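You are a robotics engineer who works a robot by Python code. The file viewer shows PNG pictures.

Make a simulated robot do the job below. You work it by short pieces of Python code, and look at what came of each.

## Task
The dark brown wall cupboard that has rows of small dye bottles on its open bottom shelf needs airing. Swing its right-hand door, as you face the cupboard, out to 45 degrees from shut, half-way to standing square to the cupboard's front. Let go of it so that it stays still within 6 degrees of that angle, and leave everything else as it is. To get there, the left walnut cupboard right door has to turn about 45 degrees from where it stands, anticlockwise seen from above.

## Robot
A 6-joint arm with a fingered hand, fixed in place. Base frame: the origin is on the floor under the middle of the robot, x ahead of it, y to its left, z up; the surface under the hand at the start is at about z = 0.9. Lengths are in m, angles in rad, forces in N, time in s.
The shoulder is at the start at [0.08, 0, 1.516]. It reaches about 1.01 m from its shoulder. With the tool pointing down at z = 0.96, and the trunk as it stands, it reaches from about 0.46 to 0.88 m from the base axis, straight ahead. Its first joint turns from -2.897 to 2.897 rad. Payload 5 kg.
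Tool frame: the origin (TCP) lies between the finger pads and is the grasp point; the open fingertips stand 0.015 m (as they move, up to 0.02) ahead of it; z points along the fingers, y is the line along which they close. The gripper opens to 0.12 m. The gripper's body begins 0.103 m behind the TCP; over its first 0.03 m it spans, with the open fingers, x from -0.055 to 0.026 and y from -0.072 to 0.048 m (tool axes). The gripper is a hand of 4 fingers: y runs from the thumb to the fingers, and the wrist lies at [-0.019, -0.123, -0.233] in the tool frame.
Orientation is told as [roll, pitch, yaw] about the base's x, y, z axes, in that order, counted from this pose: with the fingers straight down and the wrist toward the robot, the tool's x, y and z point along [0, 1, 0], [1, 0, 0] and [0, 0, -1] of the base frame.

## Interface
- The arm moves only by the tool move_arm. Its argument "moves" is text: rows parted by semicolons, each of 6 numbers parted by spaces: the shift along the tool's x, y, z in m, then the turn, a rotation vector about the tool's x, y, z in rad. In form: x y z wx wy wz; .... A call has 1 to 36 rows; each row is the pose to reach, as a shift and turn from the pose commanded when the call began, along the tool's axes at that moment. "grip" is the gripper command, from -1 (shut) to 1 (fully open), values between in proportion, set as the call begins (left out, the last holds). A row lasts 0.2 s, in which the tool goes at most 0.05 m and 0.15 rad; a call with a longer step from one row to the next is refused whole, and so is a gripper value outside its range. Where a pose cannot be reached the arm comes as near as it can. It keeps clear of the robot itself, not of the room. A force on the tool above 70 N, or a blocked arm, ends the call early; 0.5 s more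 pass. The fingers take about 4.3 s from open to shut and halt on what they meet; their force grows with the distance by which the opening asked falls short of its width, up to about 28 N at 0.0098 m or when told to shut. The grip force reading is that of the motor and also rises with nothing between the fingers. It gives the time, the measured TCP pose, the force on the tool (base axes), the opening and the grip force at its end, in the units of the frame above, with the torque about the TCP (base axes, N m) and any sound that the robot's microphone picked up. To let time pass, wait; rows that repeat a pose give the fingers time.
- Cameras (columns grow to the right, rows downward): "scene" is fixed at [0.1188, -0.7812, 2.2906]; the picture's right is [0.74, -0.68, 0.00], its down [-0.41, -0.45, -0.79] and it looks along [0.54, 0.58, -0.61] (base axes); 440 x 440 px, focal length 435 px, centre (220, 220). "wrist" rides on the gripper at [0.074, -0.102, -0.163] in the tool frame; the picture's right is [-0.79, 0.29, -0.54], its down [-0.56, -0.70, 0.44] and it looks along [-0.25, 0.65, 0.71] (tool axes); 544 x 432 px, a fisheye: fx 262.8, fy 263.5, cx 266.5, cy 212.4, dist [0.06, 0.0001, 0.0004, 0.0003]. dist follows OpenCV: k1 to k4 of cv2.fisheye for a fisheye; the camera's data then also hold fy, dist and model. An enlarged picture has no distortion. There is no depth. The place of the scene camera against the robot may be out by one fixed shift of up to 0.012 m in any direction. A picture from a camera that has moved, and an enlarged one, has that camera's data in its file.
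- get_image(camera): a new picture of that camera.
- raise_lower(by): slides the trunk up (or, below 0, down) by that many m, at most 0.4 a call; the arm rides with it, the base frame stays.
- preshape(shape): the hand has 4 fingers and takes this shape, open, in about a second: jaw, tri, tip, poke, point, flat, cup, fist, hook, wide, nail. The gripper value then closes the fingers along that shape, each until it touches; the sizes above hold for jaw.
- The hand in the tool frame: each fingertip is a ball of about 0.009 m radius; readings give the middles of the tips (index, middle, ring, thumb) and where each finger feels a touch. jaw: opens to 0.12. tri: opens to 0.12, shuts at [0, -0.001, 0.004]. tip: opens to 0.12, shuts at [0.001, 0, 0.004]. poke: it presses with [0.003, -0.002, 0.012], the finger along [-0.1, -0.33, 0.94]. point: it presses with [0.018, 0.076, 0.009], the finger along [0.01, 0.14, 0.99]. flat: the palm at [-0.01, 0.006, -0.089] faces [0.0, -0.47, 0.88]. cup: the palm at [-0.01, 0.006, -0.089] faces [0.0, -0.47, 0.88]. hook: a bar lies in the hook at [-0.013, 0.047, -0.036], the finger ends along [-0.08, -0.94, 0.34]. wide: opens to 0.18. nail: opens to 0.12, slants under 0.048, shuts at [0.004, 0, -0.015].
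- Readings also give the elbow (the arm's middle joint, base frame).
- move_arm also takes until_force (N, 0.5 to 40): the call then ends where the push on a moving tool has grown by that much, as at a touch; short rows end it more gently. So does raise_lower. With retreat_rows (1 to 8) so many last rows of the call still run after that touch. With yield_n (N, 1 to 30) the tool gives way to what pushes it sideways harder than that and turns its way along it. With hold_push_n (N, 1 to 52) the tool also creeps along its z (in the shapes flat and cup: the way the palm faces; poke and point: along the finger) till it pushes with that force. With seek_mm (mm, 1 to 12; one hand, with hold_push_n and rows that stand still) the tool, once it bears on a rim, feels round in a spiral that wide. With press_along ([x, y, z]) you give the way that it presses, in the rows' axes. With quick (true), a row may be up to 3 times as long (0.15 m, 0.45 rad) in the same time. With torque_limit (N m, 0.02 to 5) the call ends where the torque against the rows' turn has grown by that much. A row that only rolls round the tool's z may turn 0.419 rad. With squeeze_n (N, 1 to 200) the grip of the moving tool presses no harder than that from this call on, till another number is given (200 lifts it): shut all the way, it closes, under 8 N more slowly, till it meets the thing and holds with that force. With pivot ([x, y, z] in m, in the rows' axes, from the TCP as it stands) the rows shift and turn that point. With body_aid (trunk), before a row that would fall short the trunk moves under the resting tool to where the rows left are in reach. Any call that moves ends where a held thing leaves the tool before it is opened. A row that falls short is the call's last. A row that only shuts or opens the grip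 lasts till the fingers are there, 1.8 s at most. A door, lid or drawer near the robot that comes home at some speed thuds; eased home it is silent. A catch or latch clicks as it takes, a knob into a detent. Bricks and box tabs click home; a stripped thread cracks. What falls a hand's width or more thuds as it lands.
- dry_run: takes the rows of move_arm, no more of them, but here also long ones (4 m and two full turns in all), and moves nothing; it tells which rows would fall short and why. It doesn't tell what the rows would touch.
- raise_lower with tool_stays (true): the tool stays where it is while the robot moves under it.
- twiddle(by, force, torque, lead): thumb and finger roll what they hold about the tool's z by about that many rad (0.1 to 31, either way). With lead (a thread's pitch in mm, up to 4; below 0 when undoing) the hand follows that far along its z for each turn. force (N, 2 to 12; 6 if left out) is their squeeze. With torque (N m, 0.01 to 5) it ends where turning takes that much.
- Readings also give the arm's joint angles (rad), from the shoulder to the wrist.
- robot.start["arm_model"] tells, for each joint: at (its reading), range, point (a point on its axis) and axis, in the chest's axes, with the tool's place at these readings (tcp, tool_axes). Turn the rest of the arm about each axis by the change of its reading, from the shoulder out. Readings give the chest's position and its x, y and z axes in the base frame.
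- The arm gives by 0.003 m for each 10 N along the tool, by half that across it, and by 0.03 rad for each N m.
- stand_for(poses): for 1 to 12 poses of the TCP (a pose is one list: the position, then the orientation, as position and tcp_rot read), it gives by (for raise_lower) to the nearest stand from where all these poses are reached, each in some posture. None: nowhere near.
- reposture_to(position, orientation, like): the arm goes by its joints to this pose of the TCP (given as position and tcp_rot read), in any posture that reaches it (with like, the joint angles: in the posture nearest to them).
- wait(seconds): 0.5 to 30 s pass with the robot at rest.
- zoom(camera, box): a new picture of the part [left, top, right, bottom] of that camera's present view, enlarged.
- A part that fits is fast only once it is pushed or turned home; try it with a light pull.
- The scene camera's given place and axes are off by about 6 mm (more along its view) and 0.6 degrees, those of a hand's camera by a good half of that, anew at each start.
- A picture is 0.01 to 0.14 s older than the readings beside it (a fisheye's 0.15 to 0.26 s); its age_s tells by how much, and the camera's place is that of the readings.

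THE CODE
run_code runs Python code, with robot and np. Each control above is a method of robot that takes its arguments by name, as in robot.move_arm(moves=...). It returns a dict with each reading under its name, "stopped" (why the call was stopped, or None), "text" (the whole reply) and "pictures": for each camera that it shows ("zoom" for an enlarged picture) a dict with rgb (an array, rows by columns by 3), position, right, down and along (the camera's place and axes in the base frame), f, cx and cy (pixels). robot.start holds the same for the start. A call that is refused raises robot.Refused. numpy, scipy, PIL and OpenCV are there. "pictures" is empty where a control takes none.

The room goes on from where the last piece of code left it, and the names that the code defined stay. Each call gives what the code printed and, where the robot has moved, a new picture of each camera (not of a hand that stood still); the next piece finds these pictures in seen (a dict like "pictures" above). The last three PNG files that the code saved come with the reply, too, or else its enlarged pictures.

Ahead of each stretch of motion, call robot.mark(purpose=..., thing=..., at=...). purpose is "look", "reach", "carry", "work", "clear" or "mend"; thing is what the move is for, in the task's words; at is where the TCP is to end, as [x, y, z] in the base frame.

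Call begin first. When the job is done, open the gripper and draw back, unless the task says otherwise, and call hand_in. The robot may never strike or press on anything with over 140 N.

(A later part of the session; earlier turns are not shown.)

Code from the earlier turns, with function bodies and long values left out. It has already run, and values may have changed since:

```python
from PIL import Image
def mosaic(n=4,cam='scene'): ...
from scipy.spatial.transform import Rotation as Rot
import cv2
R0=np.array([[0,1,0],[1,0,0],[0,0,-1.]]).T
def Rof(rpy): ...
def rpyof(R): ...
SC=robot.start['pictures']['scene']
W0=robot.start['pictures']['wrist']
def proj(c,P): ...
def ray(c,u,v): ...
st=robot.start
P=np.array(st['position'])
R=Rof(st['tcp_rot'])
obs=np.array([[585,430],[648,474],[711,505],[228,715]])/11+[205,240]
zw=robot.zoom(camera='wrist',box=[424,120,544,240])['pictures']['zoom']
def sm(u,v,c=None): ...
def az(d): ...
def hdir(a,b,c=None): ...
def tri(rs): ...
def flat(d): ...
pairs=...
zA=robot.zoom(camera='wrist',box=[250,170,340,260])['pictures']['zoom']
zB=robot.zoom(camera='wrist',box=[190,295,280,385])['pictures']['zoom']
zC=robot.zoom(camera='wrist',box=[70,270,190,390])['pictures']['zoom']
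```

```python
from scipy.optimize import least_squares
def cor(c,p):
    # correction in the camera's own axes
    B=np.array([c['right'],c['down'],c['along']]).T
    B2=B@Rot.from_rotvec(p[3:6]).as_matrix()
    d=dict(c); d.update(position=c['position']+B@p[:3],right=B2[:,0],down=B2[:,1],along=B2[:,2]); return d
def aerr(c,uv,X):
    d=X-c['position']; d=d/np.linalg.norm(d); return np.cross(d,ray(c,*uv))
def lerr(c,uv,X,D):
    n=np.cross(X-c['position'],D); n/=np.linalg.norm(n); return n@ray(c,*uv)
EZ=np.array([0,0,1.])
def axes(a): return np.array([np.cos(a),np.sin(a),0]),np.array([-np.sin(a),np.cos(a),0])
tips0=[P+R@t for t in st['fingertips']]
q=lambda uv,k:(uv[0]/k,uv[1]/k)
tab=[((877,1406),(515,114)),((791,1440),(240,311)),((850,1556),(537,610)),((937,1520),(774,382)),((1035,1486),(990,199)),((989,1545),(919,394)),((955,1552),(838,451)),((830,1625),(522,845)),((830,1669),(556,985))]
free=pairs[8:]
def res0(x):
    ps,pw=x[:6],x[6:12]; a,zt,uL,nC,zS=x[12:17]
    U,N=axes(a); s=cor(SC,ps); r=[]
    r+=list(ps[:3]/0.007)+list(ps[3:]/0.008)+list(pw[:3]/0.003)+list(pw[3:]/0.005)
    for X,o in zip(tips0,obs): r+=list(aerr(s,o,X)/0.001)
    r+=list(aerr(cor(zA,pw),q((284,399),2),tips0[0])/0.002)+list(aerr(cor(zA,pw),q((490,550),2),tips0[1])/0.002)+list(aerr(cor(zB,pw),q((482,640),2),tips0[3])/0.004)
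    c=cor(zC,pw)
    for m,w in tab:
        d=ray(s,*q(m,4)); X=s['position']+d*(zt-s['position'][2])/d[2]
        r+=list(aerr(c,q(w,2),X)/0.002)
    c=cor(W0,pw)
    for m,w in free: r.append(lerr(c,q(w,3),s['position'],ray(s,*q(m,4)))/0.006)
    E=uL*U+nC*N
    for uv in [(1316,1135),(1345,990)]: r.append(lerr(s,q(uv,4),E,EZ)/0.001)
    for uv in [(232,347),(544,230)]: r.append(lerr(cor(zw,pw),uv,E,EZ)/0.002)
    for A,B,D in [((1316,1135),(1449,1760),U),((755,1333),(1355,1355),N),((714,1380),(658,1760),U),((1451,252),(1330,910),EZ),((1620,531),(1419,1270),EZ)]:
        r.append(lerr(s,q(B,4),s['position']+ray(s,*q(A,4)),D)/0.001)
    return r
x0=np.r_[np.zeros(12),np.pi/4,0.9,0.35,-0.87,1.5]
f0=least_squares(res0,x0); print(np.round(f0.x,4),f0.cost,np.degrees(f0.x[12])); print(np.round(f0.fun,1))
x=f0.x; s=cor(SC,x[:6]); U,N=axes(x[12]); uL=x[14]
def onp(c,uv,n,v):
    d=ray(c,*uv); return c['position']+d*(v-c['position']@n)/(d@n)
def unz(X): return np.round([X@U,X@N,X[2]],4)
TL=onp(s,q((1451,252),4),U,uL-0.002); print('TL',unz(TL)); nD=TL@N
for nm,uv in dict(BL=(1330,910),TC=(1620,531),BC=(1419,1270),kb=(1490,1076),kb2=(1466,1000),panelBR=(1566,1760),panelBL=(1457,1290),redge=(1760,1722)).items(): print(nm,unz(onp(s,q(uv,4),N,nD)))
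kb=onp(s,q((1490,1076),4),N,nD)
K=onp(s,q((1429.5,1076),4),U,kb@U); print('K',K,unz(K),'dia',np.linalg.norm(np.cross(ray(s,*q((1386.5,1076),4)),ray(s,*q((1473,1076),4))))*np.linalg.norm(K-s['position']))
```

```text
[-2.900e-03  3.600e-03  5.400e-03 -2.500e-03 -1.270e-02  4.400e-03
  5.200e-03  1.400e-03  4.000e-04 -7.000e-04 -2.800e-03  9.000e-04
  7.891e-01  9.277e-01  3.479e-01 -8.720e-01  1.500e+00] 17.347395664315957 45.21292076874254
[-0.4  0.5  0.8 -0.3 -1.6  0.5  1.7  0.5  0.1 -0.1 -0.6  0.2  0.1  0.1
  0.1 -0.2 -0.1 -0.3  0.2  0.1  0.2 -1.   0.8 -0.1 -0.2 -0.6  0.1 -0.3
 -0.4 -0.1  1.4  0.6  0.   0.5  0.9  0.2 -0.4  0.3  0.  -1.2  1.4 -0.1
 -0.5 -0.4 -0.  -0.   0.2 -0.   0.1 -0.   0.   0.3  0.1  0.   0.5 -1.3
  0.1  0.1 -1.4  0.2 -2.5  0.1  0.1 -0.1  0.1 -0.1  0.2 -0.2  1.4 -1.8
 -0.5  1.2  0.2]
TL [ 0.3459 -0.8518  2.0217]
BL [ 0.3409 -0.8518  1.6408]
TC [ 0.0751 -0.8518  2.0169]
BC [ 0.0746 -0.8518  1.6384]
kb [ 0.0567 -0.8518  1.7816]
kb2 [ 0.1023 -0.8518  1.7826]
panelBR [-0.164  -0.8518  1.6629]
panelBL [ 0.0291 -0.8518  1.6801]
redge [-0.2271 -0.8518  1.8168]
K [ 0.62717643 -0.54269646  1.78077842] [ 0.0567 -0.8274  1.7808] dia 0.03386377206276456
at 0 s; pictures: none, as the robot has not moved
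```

```python
AM=st['arm_model']
def fk(qq,chest=np.array(st['chest position'])):
    Rm=np.eye(3); t=np.zeros(3); pts=[]
    for i in range(7):
        p=np.array(AM['point'][i]); a=np.array(AM['axis'][i]); pts.append(Rm@p+t+chest)
        Ri=Rot.from_rotvec(a*(qq[i]-AM['at'][i])).as_matrix()
        t=t+Rm@(p-Ri@p); Rm=Rm@Ri
    return Rm@AM['tcp']+t+chest,Rm@np.array(AM['tool_axes']).T,pts
IDX=[0,1,3,4,5,6]
def ik(Pt,Rt,q0):
    def f(v):
        qq=np.zeros(7);qq[IDX]=v;p,r,_=fk(qq)
        return np.r_[p-Pt,0.3*Rot.from_matrix(r@Rt.T).as_rotvec()]
    s_=least_squares(f,np.array(q0)[IDX]); qq=np.zeros(7);qq[IDX]=s_.x; return qq,np.linalg.norm(s_.fun)
def Rgrasp(N,pitch=0,roll=0):
    z=-N;y=EZ;Rg=np.array([np.cross(y,z),y,z]).T
    return Rg@Rot.from_rotvec([pitch,0,0]).as_matrix()@Rot.from_rotvec([0,0,roll]).as_matrix()
def rows(poses,Pc,Rc):
    return '; '.join(' '.join('%.5f'%v for v in np.r_[Rc.T@(p-Pc),Rot.from_matrix(Rc.T@r).as_rotvec()]) for p,r in poses)
def slerp(Ra,Rb,t): return Ra@Rot.from_rotvec(t*Rot.from_matrix(Ra.T@Rb).as_rotvec()).as_matrix()
def Rz(a): return Rot.from_rotvec([0,0,a]).as_matrix()
def ease(n):
    w=np.minimum(1,np.minimum(np.arange(1,n+1),np.arange(n,0,-1))/3.); return np.cumsum(w)/w.sum()
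Rg=Rgrasp(N); Ppre=K+0.075*N
C1=P+np.array([-0.04,-0.05,0.2]); C2=Ppre+0.07*N+np.array([0,0,-0.03])+0.03*U
bez=lambda t,a,b,c,d:(1-t)**3*a+3*t*(1-t)**2*b+3*t*t*(1-t)*c+t**3*d
tt=np.linspace(0,1,200); cur=np.array([bez(t,P,C1,C2,Ppre) for t in tt]); L=np.r_[0,np.cumsum(np.linalg.norm(np.diff(cur,axis=0),axis=1))]
path=[(bez(np.interp(e*L[-1],L,tt),P,C1,C2,Ppre),slerp(R,Rg,e)) for e in ease(18)]
H=-0.197*U+(nD-0.01)*N
arc=[(H+Rz(a)@(K-H),Rz(a)@Rg) for a in np.radians(np.arange(0,46,9))]
arc.append((arc[-1][0]-0.1*arc[-1][1][:,2],arc[-1][1]))
qq=st['joint angles']
for p,r in path+arc:
    qq,e=ik(p,r,qq); pts=fk(qq)[2]; print(unz(p),np.round(qq[IDX],2),round(e,4),'elb',unz(pts[3]),'wr',unz(pts[5]))
print(L[-1]); print(robot.dry_run(moves=rows(path+arc,P,R))['text'])
```

```text
[ 0.3767 -0.6491  1.3847] [ 0.38  1.    1.66  0.24 -2.01 -0.19] 0.0 elb [ 0.1996 -0.392   1.3303] wr [ 0.2741 -0.5677  1.6141]
[ 0.3686 -0.65    1.4059] [ 0.39  1.01  1.72  0.23 -2.01 -0.19] 0.0 elb [ 0.197  -0.3936  1.3312] wr [ 0.2626 -0.552   1.6271]
[ 0.3547 -0.6516  1.437 ] [ 0.4   1.01  1.81  0.21 -2.   -0.18] 0.0 elb [ 0.192  -0.3966  1.3331] wr [ 0.2447 -0.5296  1.6438]
[ 0.3388 -0.6536  1.467 ] [ 0.42  1.02  1.89  0.2  -1.98 -0.17] 0.0 elb [ 0.1858 -0.4003  1.3355] wr [ 0.2263 -0.5088  1.6573]
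[ 0.3212 -0.6559  1.4962] [ 0.45  1.02  1.96  0.18 -1.96 -0.17] 0.0 elb [ 0.1781 -0.4043  1.3379] wr [ 0.2078 -0.49    1.6677]
[ 0.3024 -0.6587  1.5244] [ 0.47  1.03  2.02  0.17 -1.92 -0.17] 0.0 elb [ 0.1689 -0.4085  1.3401] wr [ 0.1895 -0.4735  1.6753]
[ 0.2823 -0.6618  1.5518] [ 0.51  1.04  2.08  0.17 -1.88 -0.17] 0.0 elb [ 0.1583 -0.4125  1.3419] wr [ 0.1716 -0.4594  1.6804]
[ 0.2613 -0.6654  1.5784] [ 0.54  1.04  2.12  0.17 -1.83 -0.16] 0.0 elb [ 0.1463 -0.4162  1.3429] wr [ 0.1541 -0.448   1.6834]
[ 0.2394 -0.6696  1.6042] [ 0.58  1.04  2.16  0.16 -1.76 -0.16] 0.0 elb [ 0.1331 -0.4193  1.343 ] wr [ 0.1373 -0.4395  1.6844]
[ 0.2169 -0.6744  1.6293] [ 0.61  1.04  2.18  0.16 -1.68 -0.15] 0.0 elb [ 0.1191 -0.4215  1.3421] wr [ 0.1212 -0.4342  1.6839]
[ 0.1937 -0.6798  1.6537] [ 0.65  1.03  2.2   0.16 -1.59 -0.14] 0.0 elb [ 0.1046 -0.4228  1.3402] wr [ 0.1058 -0.4323  1.6821]
[ 0.1701 -0.6862  1.6775] [ 0.69  1.02  2.2   0.16 -1.49 -0.13] 0.0 elb [ 0.0902 -0.4231  1.3376] wr [ 0.0912 -0.4341  1.6795]
[ 0.1461 -0.6937  1.7005] [ 0.73  1.02  2.19  0.16 -1.37 -0.11] 0.0 elb [ 0.0764 -0.4226  1.3346] wr [ 0.0773 -0.4398  1.6762]
[ 0.1219 -0.7028  1.7228] [ 0.76  1.01  2.16  0.15 -1.24 -0.1 ] 0.0 elb [ 0.0638 -0.4216  1.3316] wr [ 0.0643 -0.4499  1.6725]
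[ 0.098  -0.7142  1.7442] [ 0.79  1.    2.12  0.13 -1.1  -0.08] 0.0 elb [ 0.053  -0.4205  1.3295] wr [ 0.0524 -0.4652  1.6686]
[ 0.075  -0.7294  1.7642] [ 0.82  1.    2.06  0.1  -0.94 -0.05] 0.0 elb [ 0.0446 -0.42    1.329 ] wr [ 0.0422 -0.487   1.6644]
[ 0.0617 -0.7435  1.776 ] [ 0.82  1.    2.    0.07 -0.81 -0.03] 0.0 elb [ 0.0416 -0.4203  1.3298] wr [ 0.0378 -0.507   1.6606]
[ 0.0567 -0.7524  1.7808] [ 0.82  1.    1.96  0.05 -0.75 -0.01] 0.0 elb [ 0.0415 -0.4207  1.3304] wr [ 0.0372 -0.5194  1.6578]
[ 0.0567 -0.8274  1.7808] [ 0.82  1.07  1.69  0.06 -0.55 -0.03] 0.0 elb [ 0.0433 -0.4329  1.3564] wr [ 0.0372 -0.5944  1.6578]
[ 0.0482 -0.7882  1.7808] [ 0.91  1.04  1.8   0.38 -0.64 -0.14] 0.0 elb [ 0.01   -0.4249  1.3446] wr [-0.0075 -0.5611  1.6578]
[ 0.0336 -0.7507  1.7808] [ 1.02  1.03  1.86  0.69 -0.72 -0.2 ] 0.0 elb [-0.0282 -0.4151  1.3388] wr [-0.0569 -0.5351  1.6578]
[ 0.0134 -0.716   1.7808] [ 1.13  1.03  1.87  0.99 -0.77 -0.26] 0.0 elb [-0.0682 -0.4029  1.3382] wr [-0.1097 -0.5172  1.6578]
[-0.012  -0.6849  1.7808] [ 1.24  1.04  1.82  1.31 -0.82 -0.35] 0.0 elb [-0.1061 -0.3889  1.3425] wr [-0.1647 -0.5078  1.6578]
[-0.0419 -0.6581  1.7808] [ 1.33  1.06  1.72  1.62 -0.89 -0.45] 0.0 elb [-0.1394 -0.3758  1.3526] wr [-0.2204 -0.5071  1.6578]
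[-0.1126 -0.5874  1.7808] [ 1.52  1.05  1.77  1.76 -0.95 -0.39] 0.0 elb [-0.1945 -0.3311  1.3471] wr [-0.2912 -0.4364  1.6578]
0.5454654190660602
every row is in reach
fingertips at the last pose, as now bent (base frame): [[0.341, -0.485, 1.848], [0.342, -0.507, 1.849], [0.337, -0.529, 1.849], [0.339, -0.493, 1.711]]
at 0 s; pictures: scene, wrist
```

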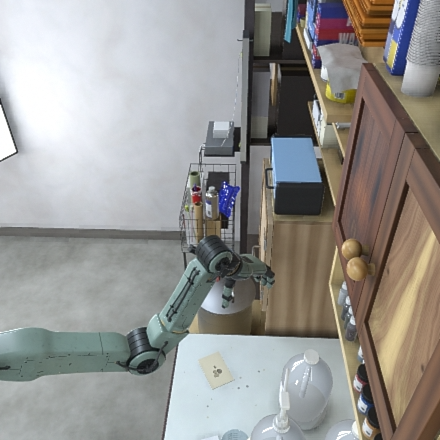

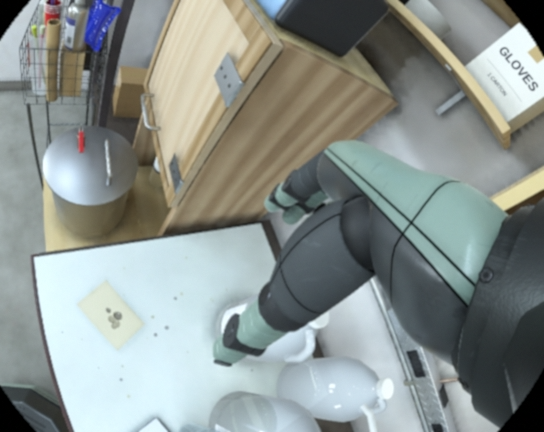

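```python
path=[(bez(np.interp(e*L[-1],L,tt),P,C1,C2,Ppre),slerp(R,Rg,e+0.25*e*(1-e))) for e in ease(18)]
def steps(path,Pc,Rc):
    a=[(Pc,Rc)]+path
    return max(np.linalg.norm(b[0]-c[0]) for b,c in zip(a,a[1:])),max(Rot.from_matrix(b[1].T@c[1]).magnitude() for b,c in zip(a,a[1:]))
print(steps(path,P,R))
robot.mark(purpose='reach',thing='knob of the right-hand door of the dark brown wall cupboard',at=[float(v) for v in K])
r1=robot.move_arm(moves=rows(path,P,R),grip=0.0)
print(r1['text'])
```

```text
(np.float64(0.03409052908046348), 0.12921402972924512)
t: 4.1
position: [0.5721, -0.4886, 1.7814]
tcp_rot: [2.377, -1.568, 3.124]
ft_force: [-0.2, 0.9, -1.2]
moment: [0.01, -0.02, -0.03]
finger_gap: 0.0592
gripper_force: 0.0
shape: jaw
fingertips: [[0.0081, 0.0386, 0.0039], [-0.014, 0.0392, 0.005], [-0.0356, 0.0398, 0.0002], [-0.0006, -0.0398, 0.0041]]
joint angles: [0.824, 1.002, 0.0, 1.967, 0.049, -0.75, -0.01]
elbow: [0.3275, -0.2681, 1.3287]
joints allow a turn about the tool's z of: [2.443, -2.443]
trunk travel left (down, up): [-0.796, 0.044]
chest position: [0.0007, 0.0003, 1.516]
chest axes: [[1.0, 0.0, -0.0001], [0.0, 1.0, 0.0003], [0.0001, -0.0003, 1.0]]
at 4 s; pictures: scene, wrist
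```

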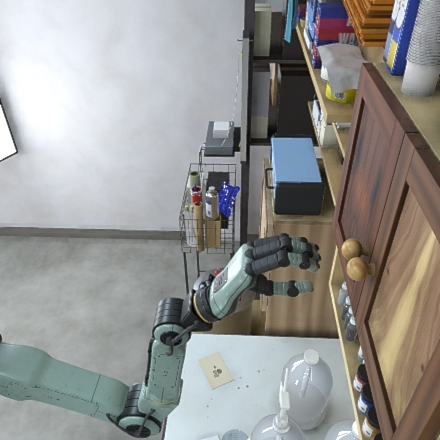

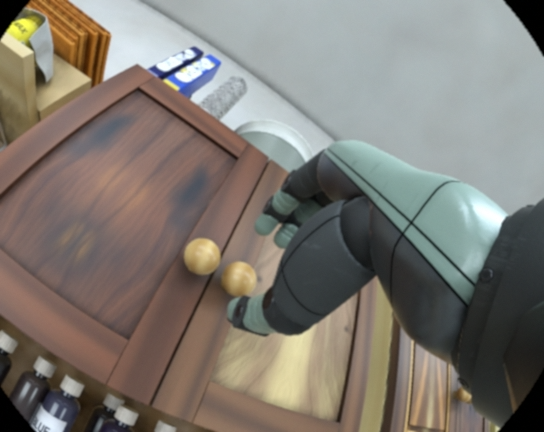

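```python
Pc,Rc=path[-1]
P1=np.array(r1['position']);R1=Rof(r1['tcp_rot']); print(R1,Rc)
tips1=[P1+R1@t for t in r1['fingertips']]
W1=seen['wrist']
zD=robot.zoom(camera='wrist',box=[170,195,310,335])['pictures']['zoom']
zE=robot.zoom(camera='scene',box=[285,220,380,315])['pictures']['zoom']
def show(z,pc,pts,nm,k=2):
    im=np.array(Image.fromarray(z['rgb']).resize((z['rgb'].shape[1]*k,z['rgb'].shape[0]*k),Image.LANCZOS)); c=cor(z,pc)
    for X,rad in pts:
        d=X-c['position']; D=np.linalg.norm(d); d/=D; e1=np.cross(d,EZ);e1/=np.linalg.norm(e1);e2=np.cross(d,e1); rr=D*np.tan(np.arcsin(rad/D))
        pl=np.array([proj(c,X+rr*(np.cos(t)*e1+np.sin(t)*e2))*k for t in np.linspace(0,2*np.pi,40)])
        cv2.polylines(im,[np.round(pl).astype(np.int32)],True,(255,0,0),1)
    Image.fromarray(im).save(nm)
show(zD,x[6:12],[(t,0.009) for t in tips1]+[(K,0.016)],'a.png')
show(zE,x[:6],[(t,0.009) for t in tips1]+[(K,0.016)],'b.png',3)
Image.fromarray(W1['rgb']).resize((1632,1296),Image.LANCZOS).save('c.png')
```

```text
[[ 7.04828597e-01 -2.79589043e-03  7.09372139e-01]
 [ 7.09375008e-01  4.91922069e-05 -7.04831254e-01]
 [ 1.93573537e-03  9.99996090e-01  2.01800687e-03]] [[ 7.04474177e-01  4.10027961e-16  7.09729621e-01]
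 [ 7.09729621e-01 -2.08331981e-16 -7.04474177e-01]
 [-1.80088694e-16  1.00000000e+00 -4.54475215e-16]]
at 4 s; pictures: a.png, b.png, c.png
```

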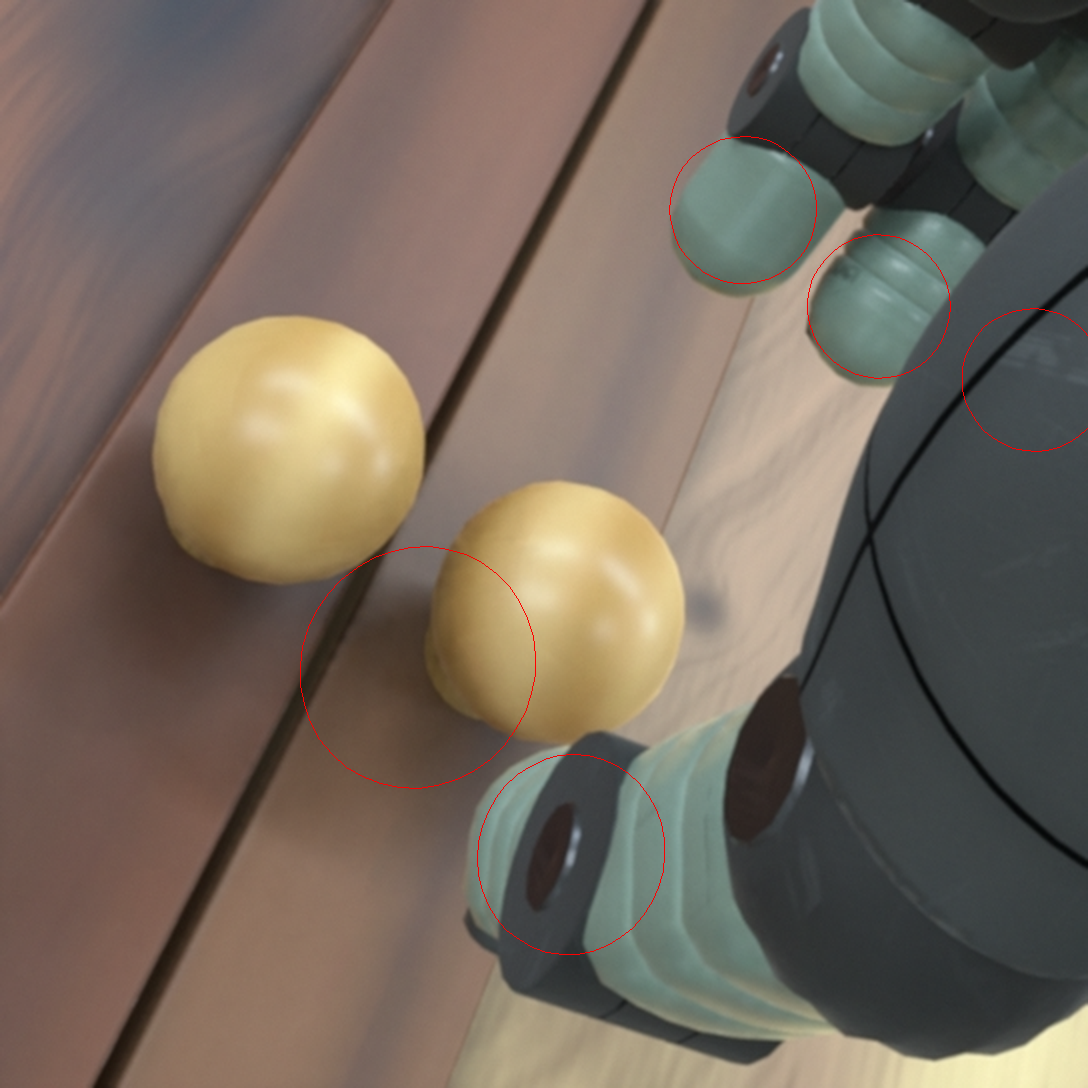

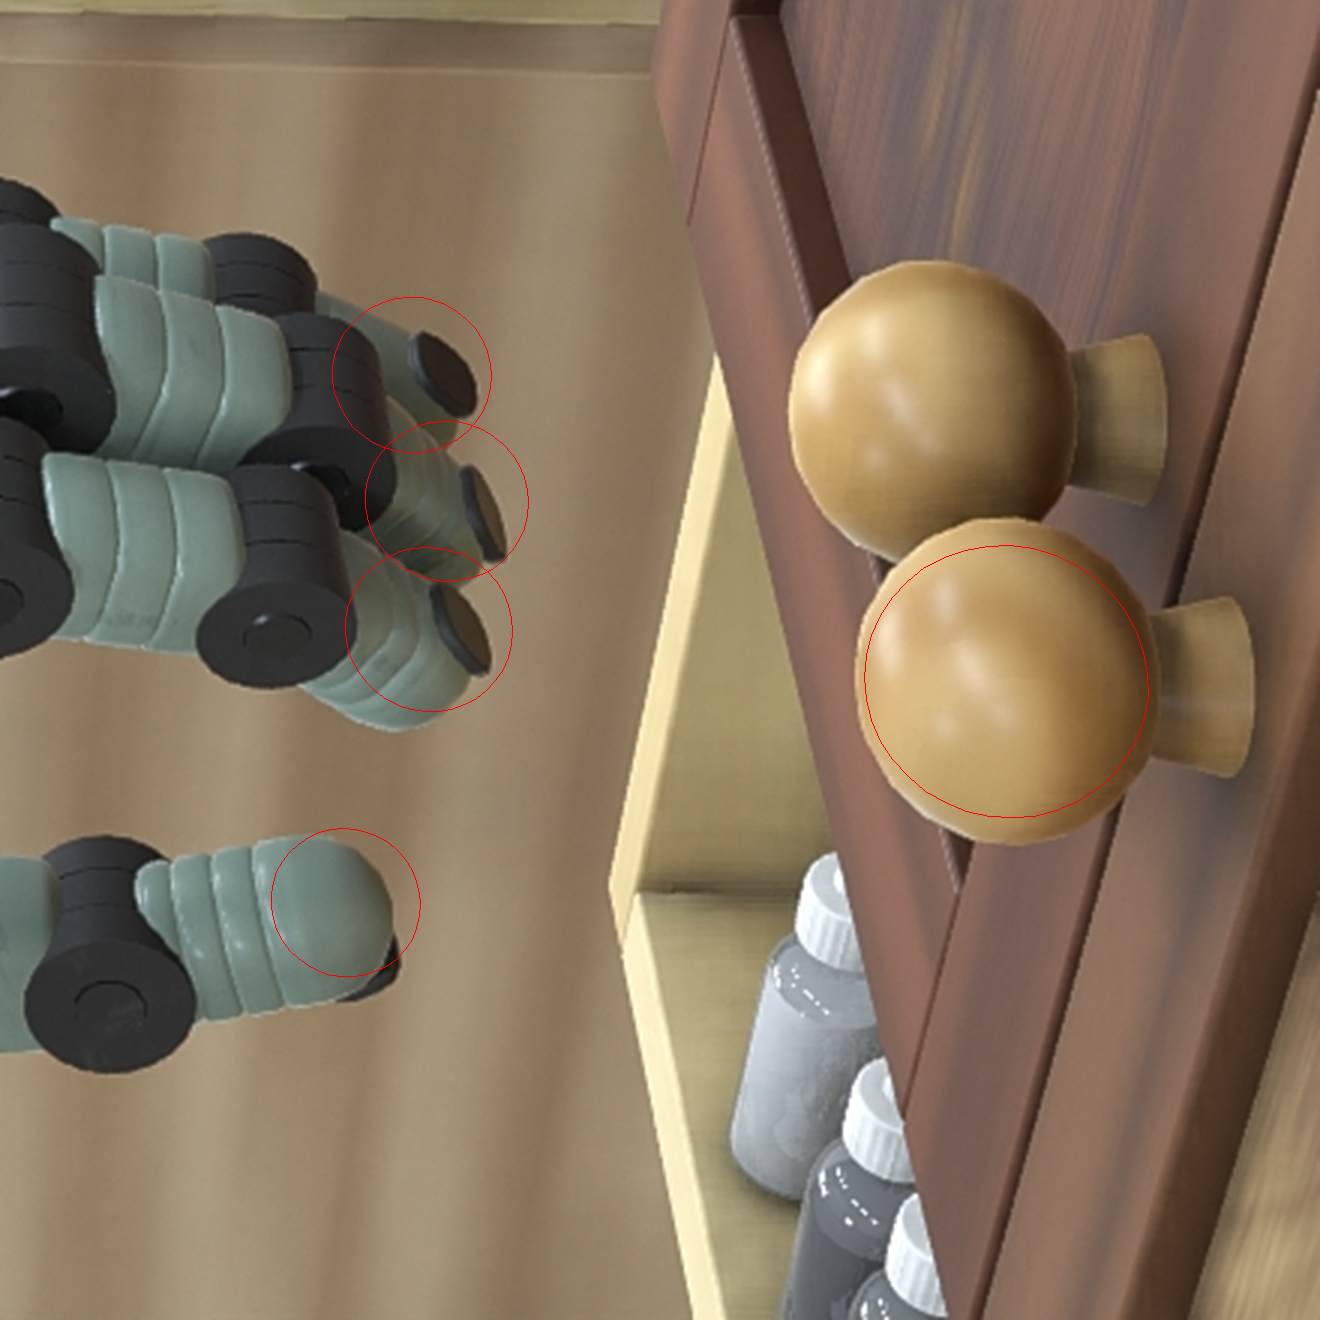

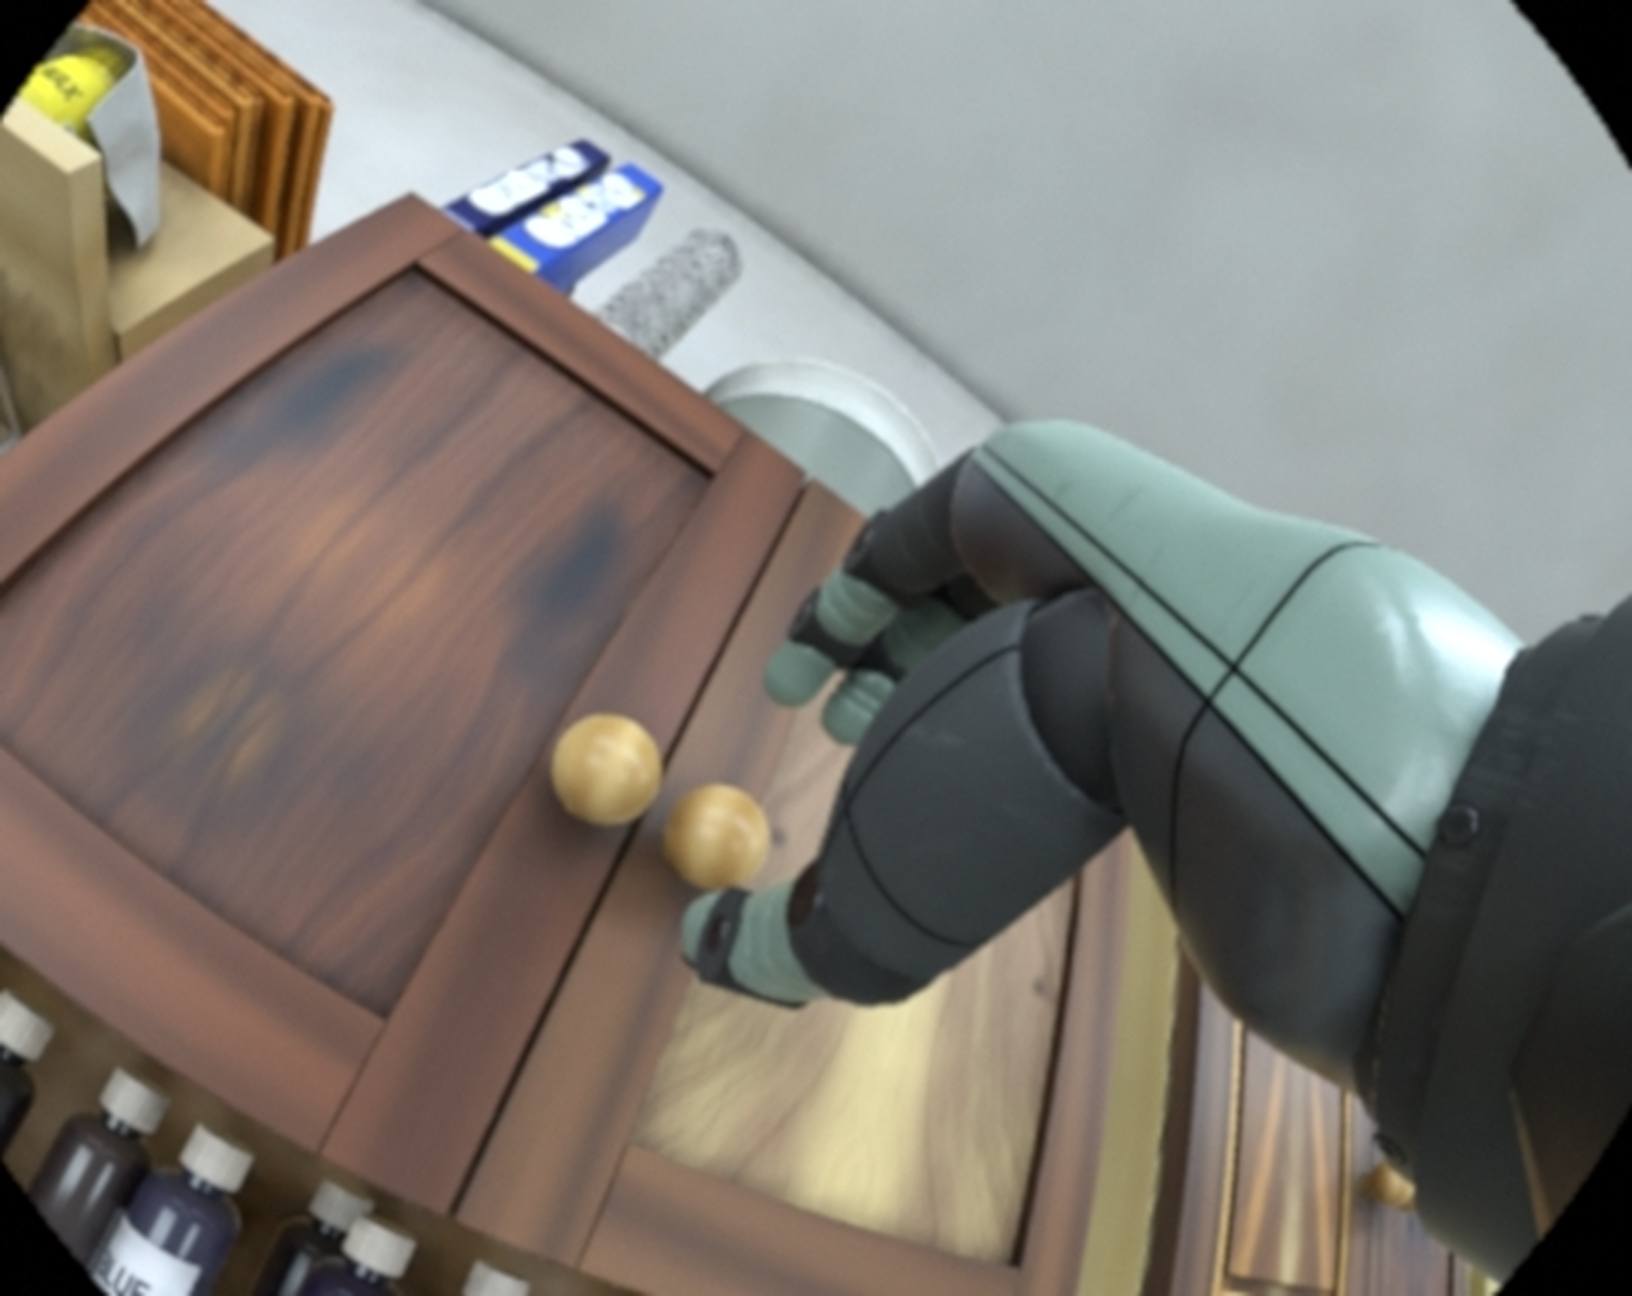

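```python
zF=robot.zoom(camera='wrist',box=[120,40,290,210])['pictures']['zoom']
zG=robot.zoom(camera='wrist',box=[95,302,225,432])['pictures']['zoom']
zH=robot.zoom(camera='wrist',box=[295,292,435,432])['pictures']['zoom']
for z,nm in((zF,'a'),(zG,'b'),(zH,'c')): show(z,x[6:12],[],nm+'.png')
```

```text
at 4 s; pictures: a.png, b.png, c.png
```

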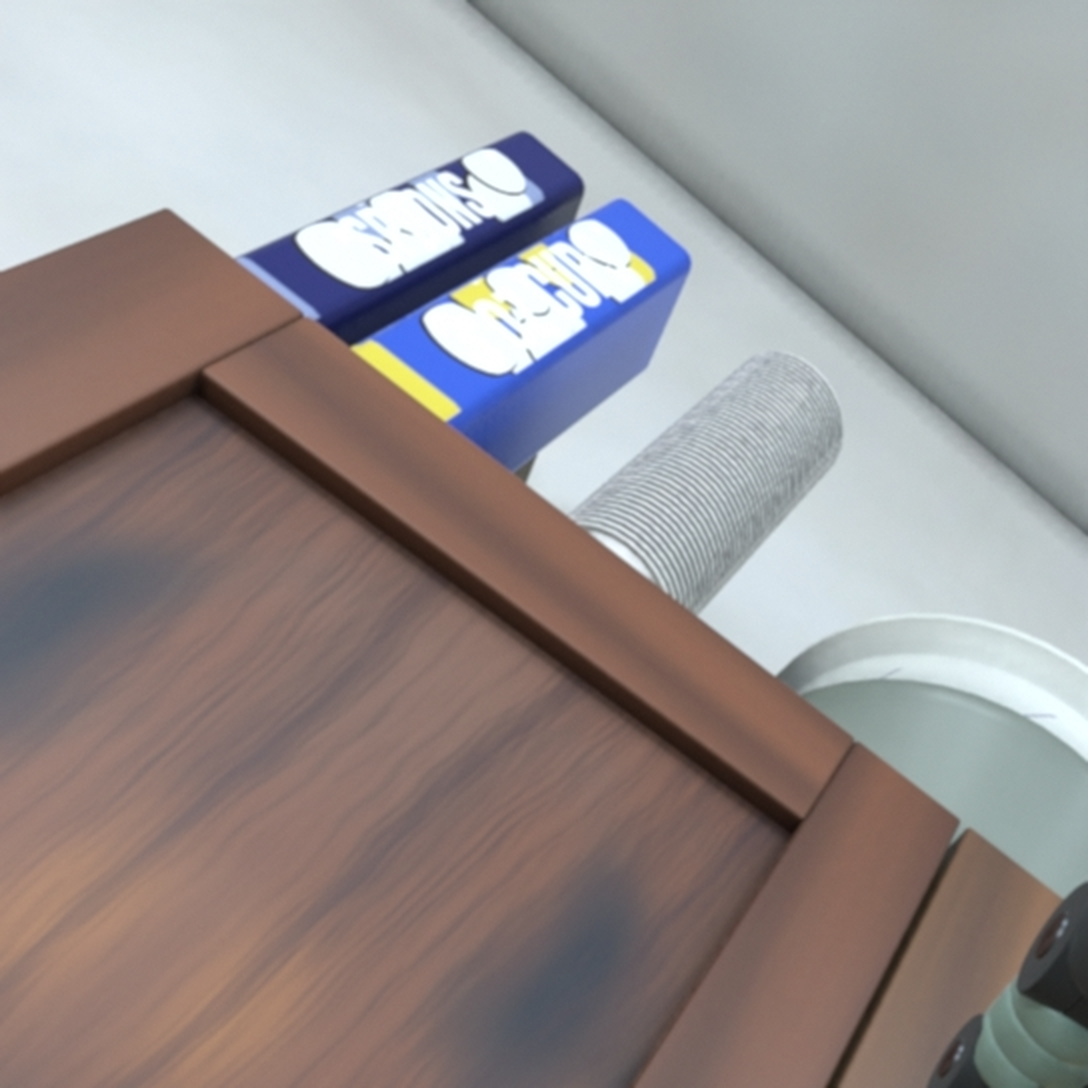

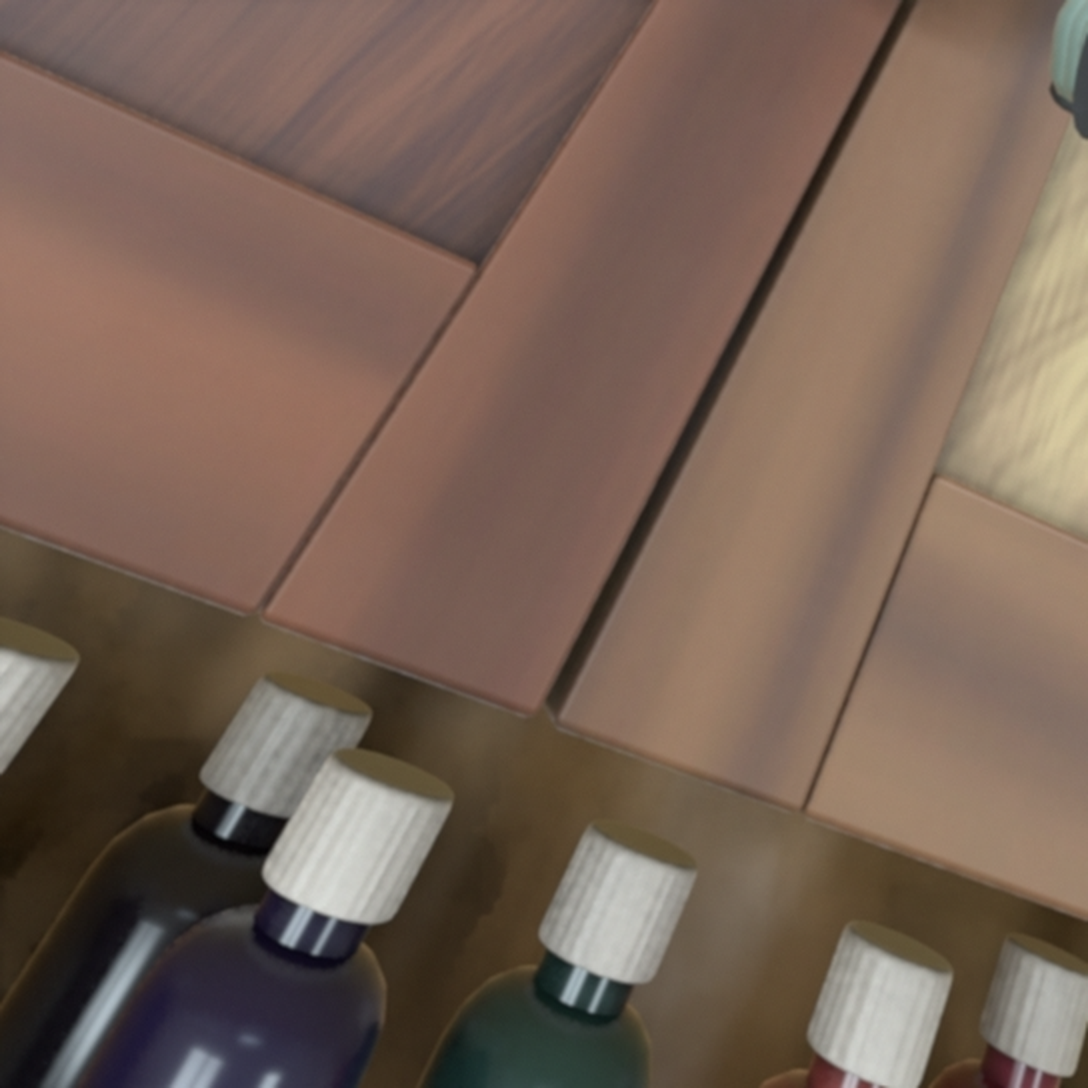

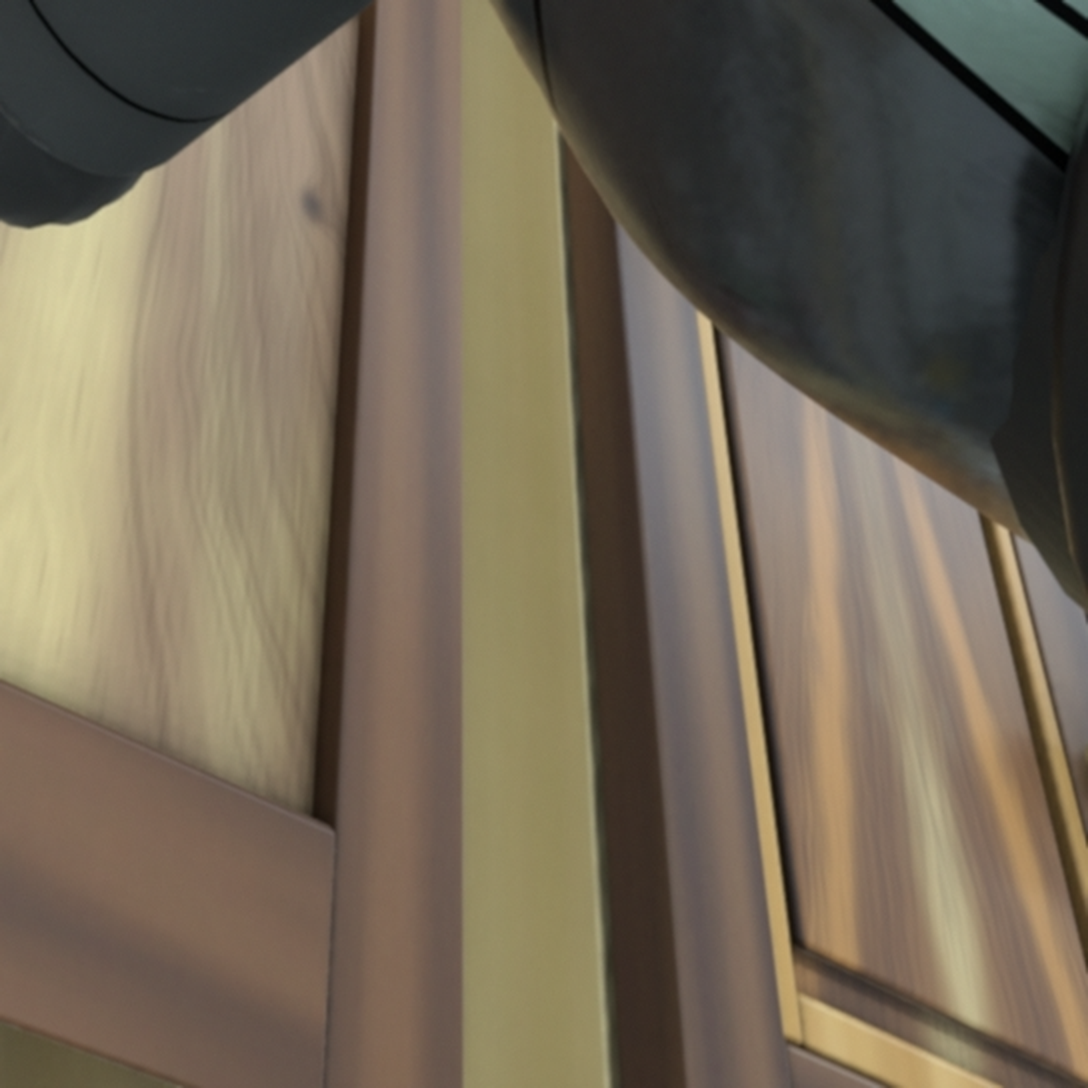

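```python
def res1(x):
    r=res0(x[:17]); ps,pw=x[:6],x[6:12]; U,N=axes(x[12])
    nD,uc,w,sw,zb,zt,dk,zk,hk=x[17:26]
    X=lambda u,z,h=0:(uc+u)*U+(nD+h)*N+z*EZ
    g=0.001; s=cor(SC,ps)
    for uv,p in [((1451,252),X(w,zt)),((1620,531),X(0,zt)),((1419,1270),X(0,zb)),((1330,910),X(w,zb)),((1467,281),X(w-sw,zt)),((1587,473),X(sw+g,zt)),((1661,595),X(-sw-g,zt)),((1450,387),X(w-sw,zt-sw)),((1557,586),X(sw+g,zt-sw)),((1624,720),X(-sw-g,zt-sw)),((1457,1290),X(-sw-g,zb+sw)),((1350,884),X(w-sw,zb+sw))]:
        r+=list(aerr(s,q(uv,4),p)/0.0015)
    for z,uv,p in [(zF,(166,208),X(w,zt)),(zF,(304,317),X(w-sw,zt)),(zF,(204,371),X(w-sw,zt-sw)),(zF,(803,819),X(sw+g,zt-sw)),(zF,(857,742),X(sw+g,zt)),(zF,(964,823),X(0,zt)),(zG,(477,267),X(sw+g,zb+sw)),(zG,(256,616),X(sw+g,zb)),(zG,(545,721),X(0,zb)),(zG,(804,811),X(-sw-g,zb)),(zG,(936,477),X(-sw-g,zb+sw)),(zH,(335,830),X(-w+sw,zb+sw)),(zD,(289,450),X(dk,zk,hk)),(zD,(558,612),X(-dk,zk,hk)),(zD,(744,221),tips1[0]),(zD,(878,313),tips1[1])]:
        r+=list(aerr(cor(z,pw),q(uv,2),p)/0.002)
    for uv in [(462,100),(463,1000)]: r.append(lerr(cor(zH,pw),q(uv,2),X(-w,zb),EZ)/0.002)
    for uv,p,sg in [((932,412),X(dk,zk,hk),.0007),((1008,682),X(-dk,zk,hk),.0007),((318,912),tips1[3],.001),((398,650),tips1[2],.001)]:
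        r+=list(aerr(cor(zE,ps),q(uv,3),p)/sg)
    return r
f1=least_squares(res1,np.r_[f0.x,-0.84,0.06,0.265,0.045,1.65,2.02,0.022,1.79,0.025],loss='soft_l1'); x=f1.x
print(np.round(x,4),f1.cost,np.degrees(x[12])); print(np.round(f1.fun,1))
U,N=axes(x[12]); nD,uc,w,sw,zb,zt,dk,zk,hk=x[17:26]
K=(uc-dk)*U+(nD+hk)*N+zk*EZ; K2=K+2*dk*U
print('K',K,unz(K),'in tool',R1.T@(K-P1))
c=cor(zE,x[:6]); print('dia',np.linalg.norm(np.cross(ray(c,*q((1008,517),3)),ray(c,*q((1008,846),3))))*np.linalg.norm(K-c['position']),np.linalg.norm(np.cross(ray(c,*q((855,680),3)),ray(c,*q((1161,680),3))))*np.linalg.norm(K-c['position']))
s=cor(SC,x[:6]); print('back top',unz(onp(s,q((1672,531),4),EZ,zt)),unz(onp(s,q((1489,252),4),EZ,zt)))
show(zD,x[6:12],[(t,0.009) for t in tips1]+[(K,0.0175),(K2,0.0175)],'a.png')
show(zE,x[:6],[(t,0.009) for t in tips1]+[(K,0.0175),(K2,0.0175)],'b.png',2)
```

```text
[ 2.9000e-03  2.0000e-04  1.4000e-03 -4.6000e-03 -1.7300e-02  4.2000e-03
  6.7000e-03  1.7000e-03 -0.0000e+00  3.4000e-03 -9.1000e-03  2.0000e-03
  7.8700e-01  9.2120e-01  3.5020e-01 -8.7270e-01  1.5795e+00 -8.5110e-01
  6.6400e-02  2.7780e-01  4.3500e-02  1.6496e+00  2.0249e+00  2.3000e-02
  1.7976e+00  2.5900e-02] 40.08108235709611 45.092253167263614
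[ 0.4  0.   0.2 -0.6 -2.2  0.5  2.2  0.6 -0.   0.7 -1.8  0.4  0.2 -0.2
  0.  -0.2 -0.5 -0.4  0.2 -0.3 -0.  -1.1  0.6 -0.3  0.3 -1.7  0.9  0.1
 -1.3  0.8  1.   0.2  0.1  1.   0.6  0.3  0.1  0.4  0.1 -1.2  1.7 -0.1
 -0.5 -0.5 -0.   0.  -0.3  0.   0.  -0.1  0.   0.2  0.1  0.   0.2 -0.8
  0.1 -0.2 -0.8  0.1 -2.4 -0.3  0.2 -0.1 -0.   0.   0.  -0.   4.  -0.8
  0.8  0.5 -0.5  0.  -0.6 -0.9  0.2 -0.2  0.2  0.8 -0.9  0.3 -2.6  3.
 -0.9  1.  -1.4  0.7 -0.1 -0.5 -0.6  0.4 -0.7  0.3 -0.8  1.2 -0.4 -0.2
  0.3 -0.2 -0.3  1.3  0.3  0.1  0.2  0.1  0.8 -0.4  0.7  0.4 -0.8 -0.5
 -0.2  0.5  0.2  0.1  0.4 -0.   1.2  0.1 -0.6  1.2 -1.2 -1.3 -0.4 -0.2
  0.  -1.9 -1.7 -0.   1.   1.1 -1.2  1.3  0.8  0.   0.9  0.3  1.3 -1.3
 -0.6  0.6 -1.4  0.  -0.6  0.1  0.2  0.2 -0.3  0.2  0.7  1.6  0.  -0.8
  0.6  0.1 -0.1  0.2 -0.3  0.3 -0.2  0.2 -0.1  0.2 -0.   0.3 -0.   0.3
 -0.6  0.6 -0.2]
K [ 0.61505708 -0.55181457  1.79763505] [ 0.0434 -0.8252  1.7976] in tool [-0.01453403  0.01611178  0.07506092]
dia 0.037612976138830995 0.033575357143450404
back top [ 0.0674 -0.868   2.0249] [ 0.3463 -0.87    2.0249]
at 4 s; pictures: a.png, b.png
```

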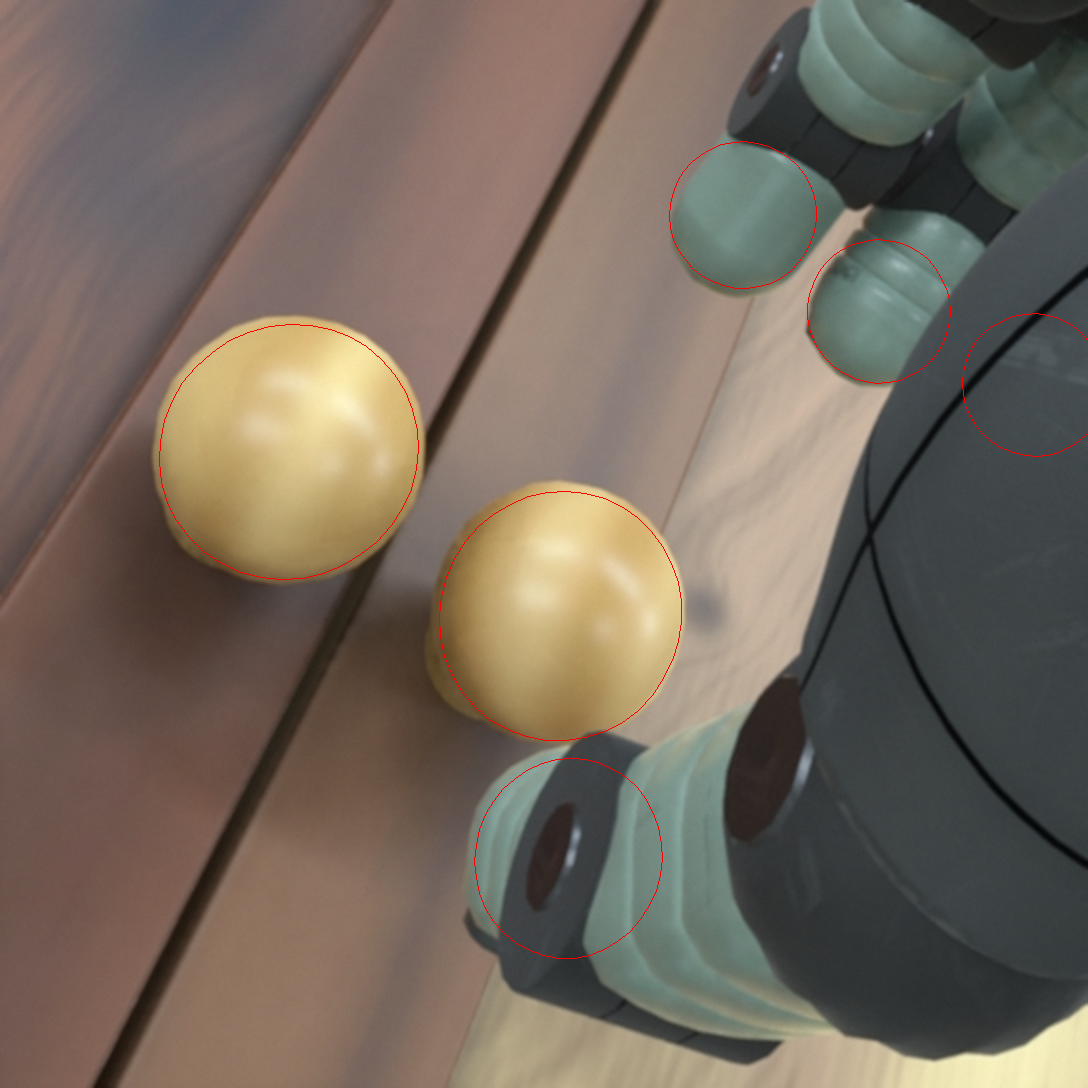

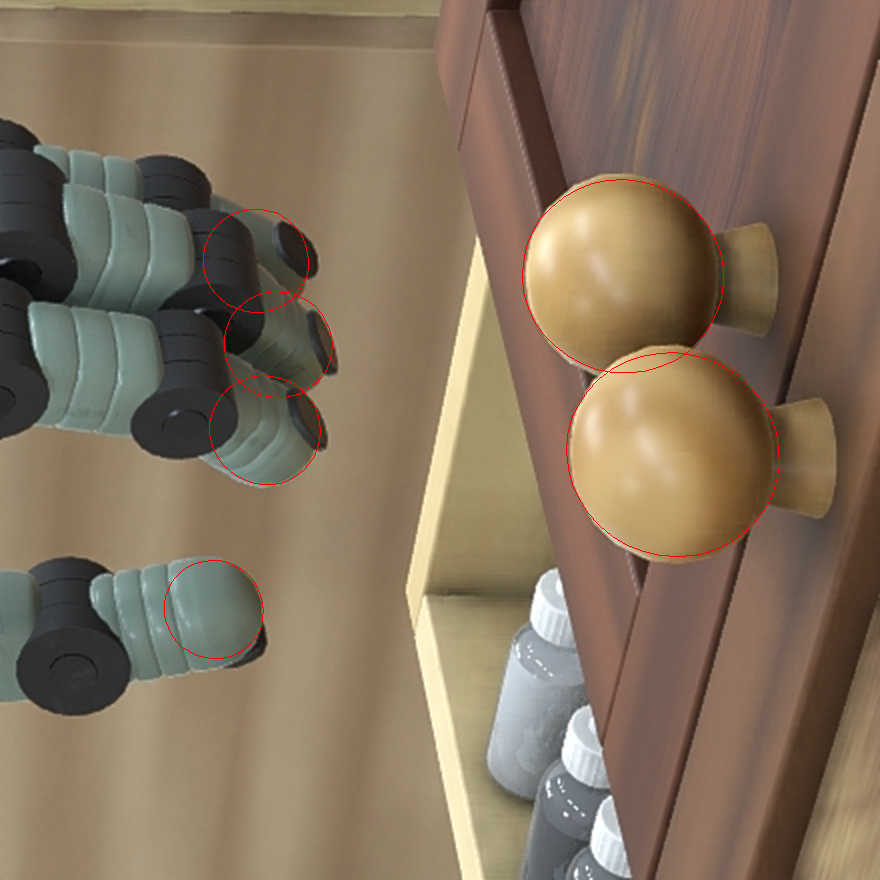

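```python
Rg=Rgrasp(N); off=np.array([-0.002,0.001,-0.003]); Pg=K-Rg@off
d=Rg.T@(Pg-Pc); print(d)
path=[(Pc+Rg@(d*[l,l,a]),slerp(Rc,Rg,l)) for a,l in [(0.12,0.25),(0.35,0.65),(0.6,0.93),(0.8,1),(0.94,1),(1,1)]]
robot.mark(purpose='reach',thing='knob of the right-hand door of the dark brown wall cupboard',at=[float(v) for v in Pg])
r2=robot.move_arm(moves=rows(path,Pc,Rc)); Pc,Rc=path[-1]
print(r2['text'])
if r2['stopped'] is None and np.linalg.norm(r2['ft_force'])<4:
    r3=robot.move_arm(moves='0 0 0 0 0 0',grip=-0.6,squeeze_n=22)
    print(r3['text'])
zD2=robot.zoom(camera='wrist',box=[170,170,330,330])['pictures']['zoom']
zE2=robot.zoom(camera='scene',box=[300,220,395,315])['pictures']['zoom']
```

```text
[-0.01285577  0.01585663  0.07585346]
t: 5.8
position: [0.6177, -0.5515, 1.7946]
tcp_rot: [2.251, -1.569, -3.031]
ft_force: [0.1, -0.5, 0.0]
moment: [-0.01, 0.0, -0.01]
finger_gap: 0.0592
gripper_force: 0.0
shape: jaw
fingertips: [[0.0081, 0.0386, 0.0039], [-0.014, 0.0392, 0.005], [-0.0356, 0.0398, 0.0002], [-0.0006, -0.0398, 0.0041]]
joint angles: [0.841, 1.107, 0.0, 1.67, 0.089, -0.56, -0.038]
elbow: [0.3344, -0.2851, 1.3691]
joints allow a turn about the tool's z of: [2.967, -2.967]
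trunk travel left (down, up): [-0.796, 0.044]
chest position: [0.0006, 0.0004, 1.516]
chest axes: [[1.0, 0.0, 0.0], [0.0, 1.0, 0.0002], [0.0, -0.0002, 1.0]]
t: 7.3
position: [0.6194, -0.5545, 1.793]
tcp_rot: [2.176, -1.571, -2.958]
ft_force: [2.2, -1.6, -0.2]
mean force: [1.07, -0.47, 0.14]
moment: [-0.05, -0.03, 0.05]
finger_gap: 0.0293
gripper_force: 20.1
shape: jaw
fingertips: [[0.0083, 0.0231, 0.0053], [-0.0153, 0.0235, 0.004], [-0.0353, 0.0201, 0.0002], [0.0012, -0.0204, 0.0019]]
touch: [[0.0053, 0.0178, 0.0017], [-0.0122, 0.0178, 0.0014], -, [0.0009, -0.0137, -0.0011]]
joint angles: [0.841, 1.107, 0.0, 1.667, 0.089, -0.557, -0.04]
elbow: [0.3344, -0.2851, 1.3691]
joints allow a turn about the tool's z of: [2.967, -2.967]
trunk travel left (down, up): [-0.796, 0.044]
chest position: [0.0001, -0.0007, 1.5159]
chest axes: [[1.0, 0.0001, -0.0006], [-0.0001, 1.0, 0.0004], [0.0006, -0.0004, 1.0]]
at 7 s; pictures: scene, wrist, 039_zoom.png, 040_zoom.png
```

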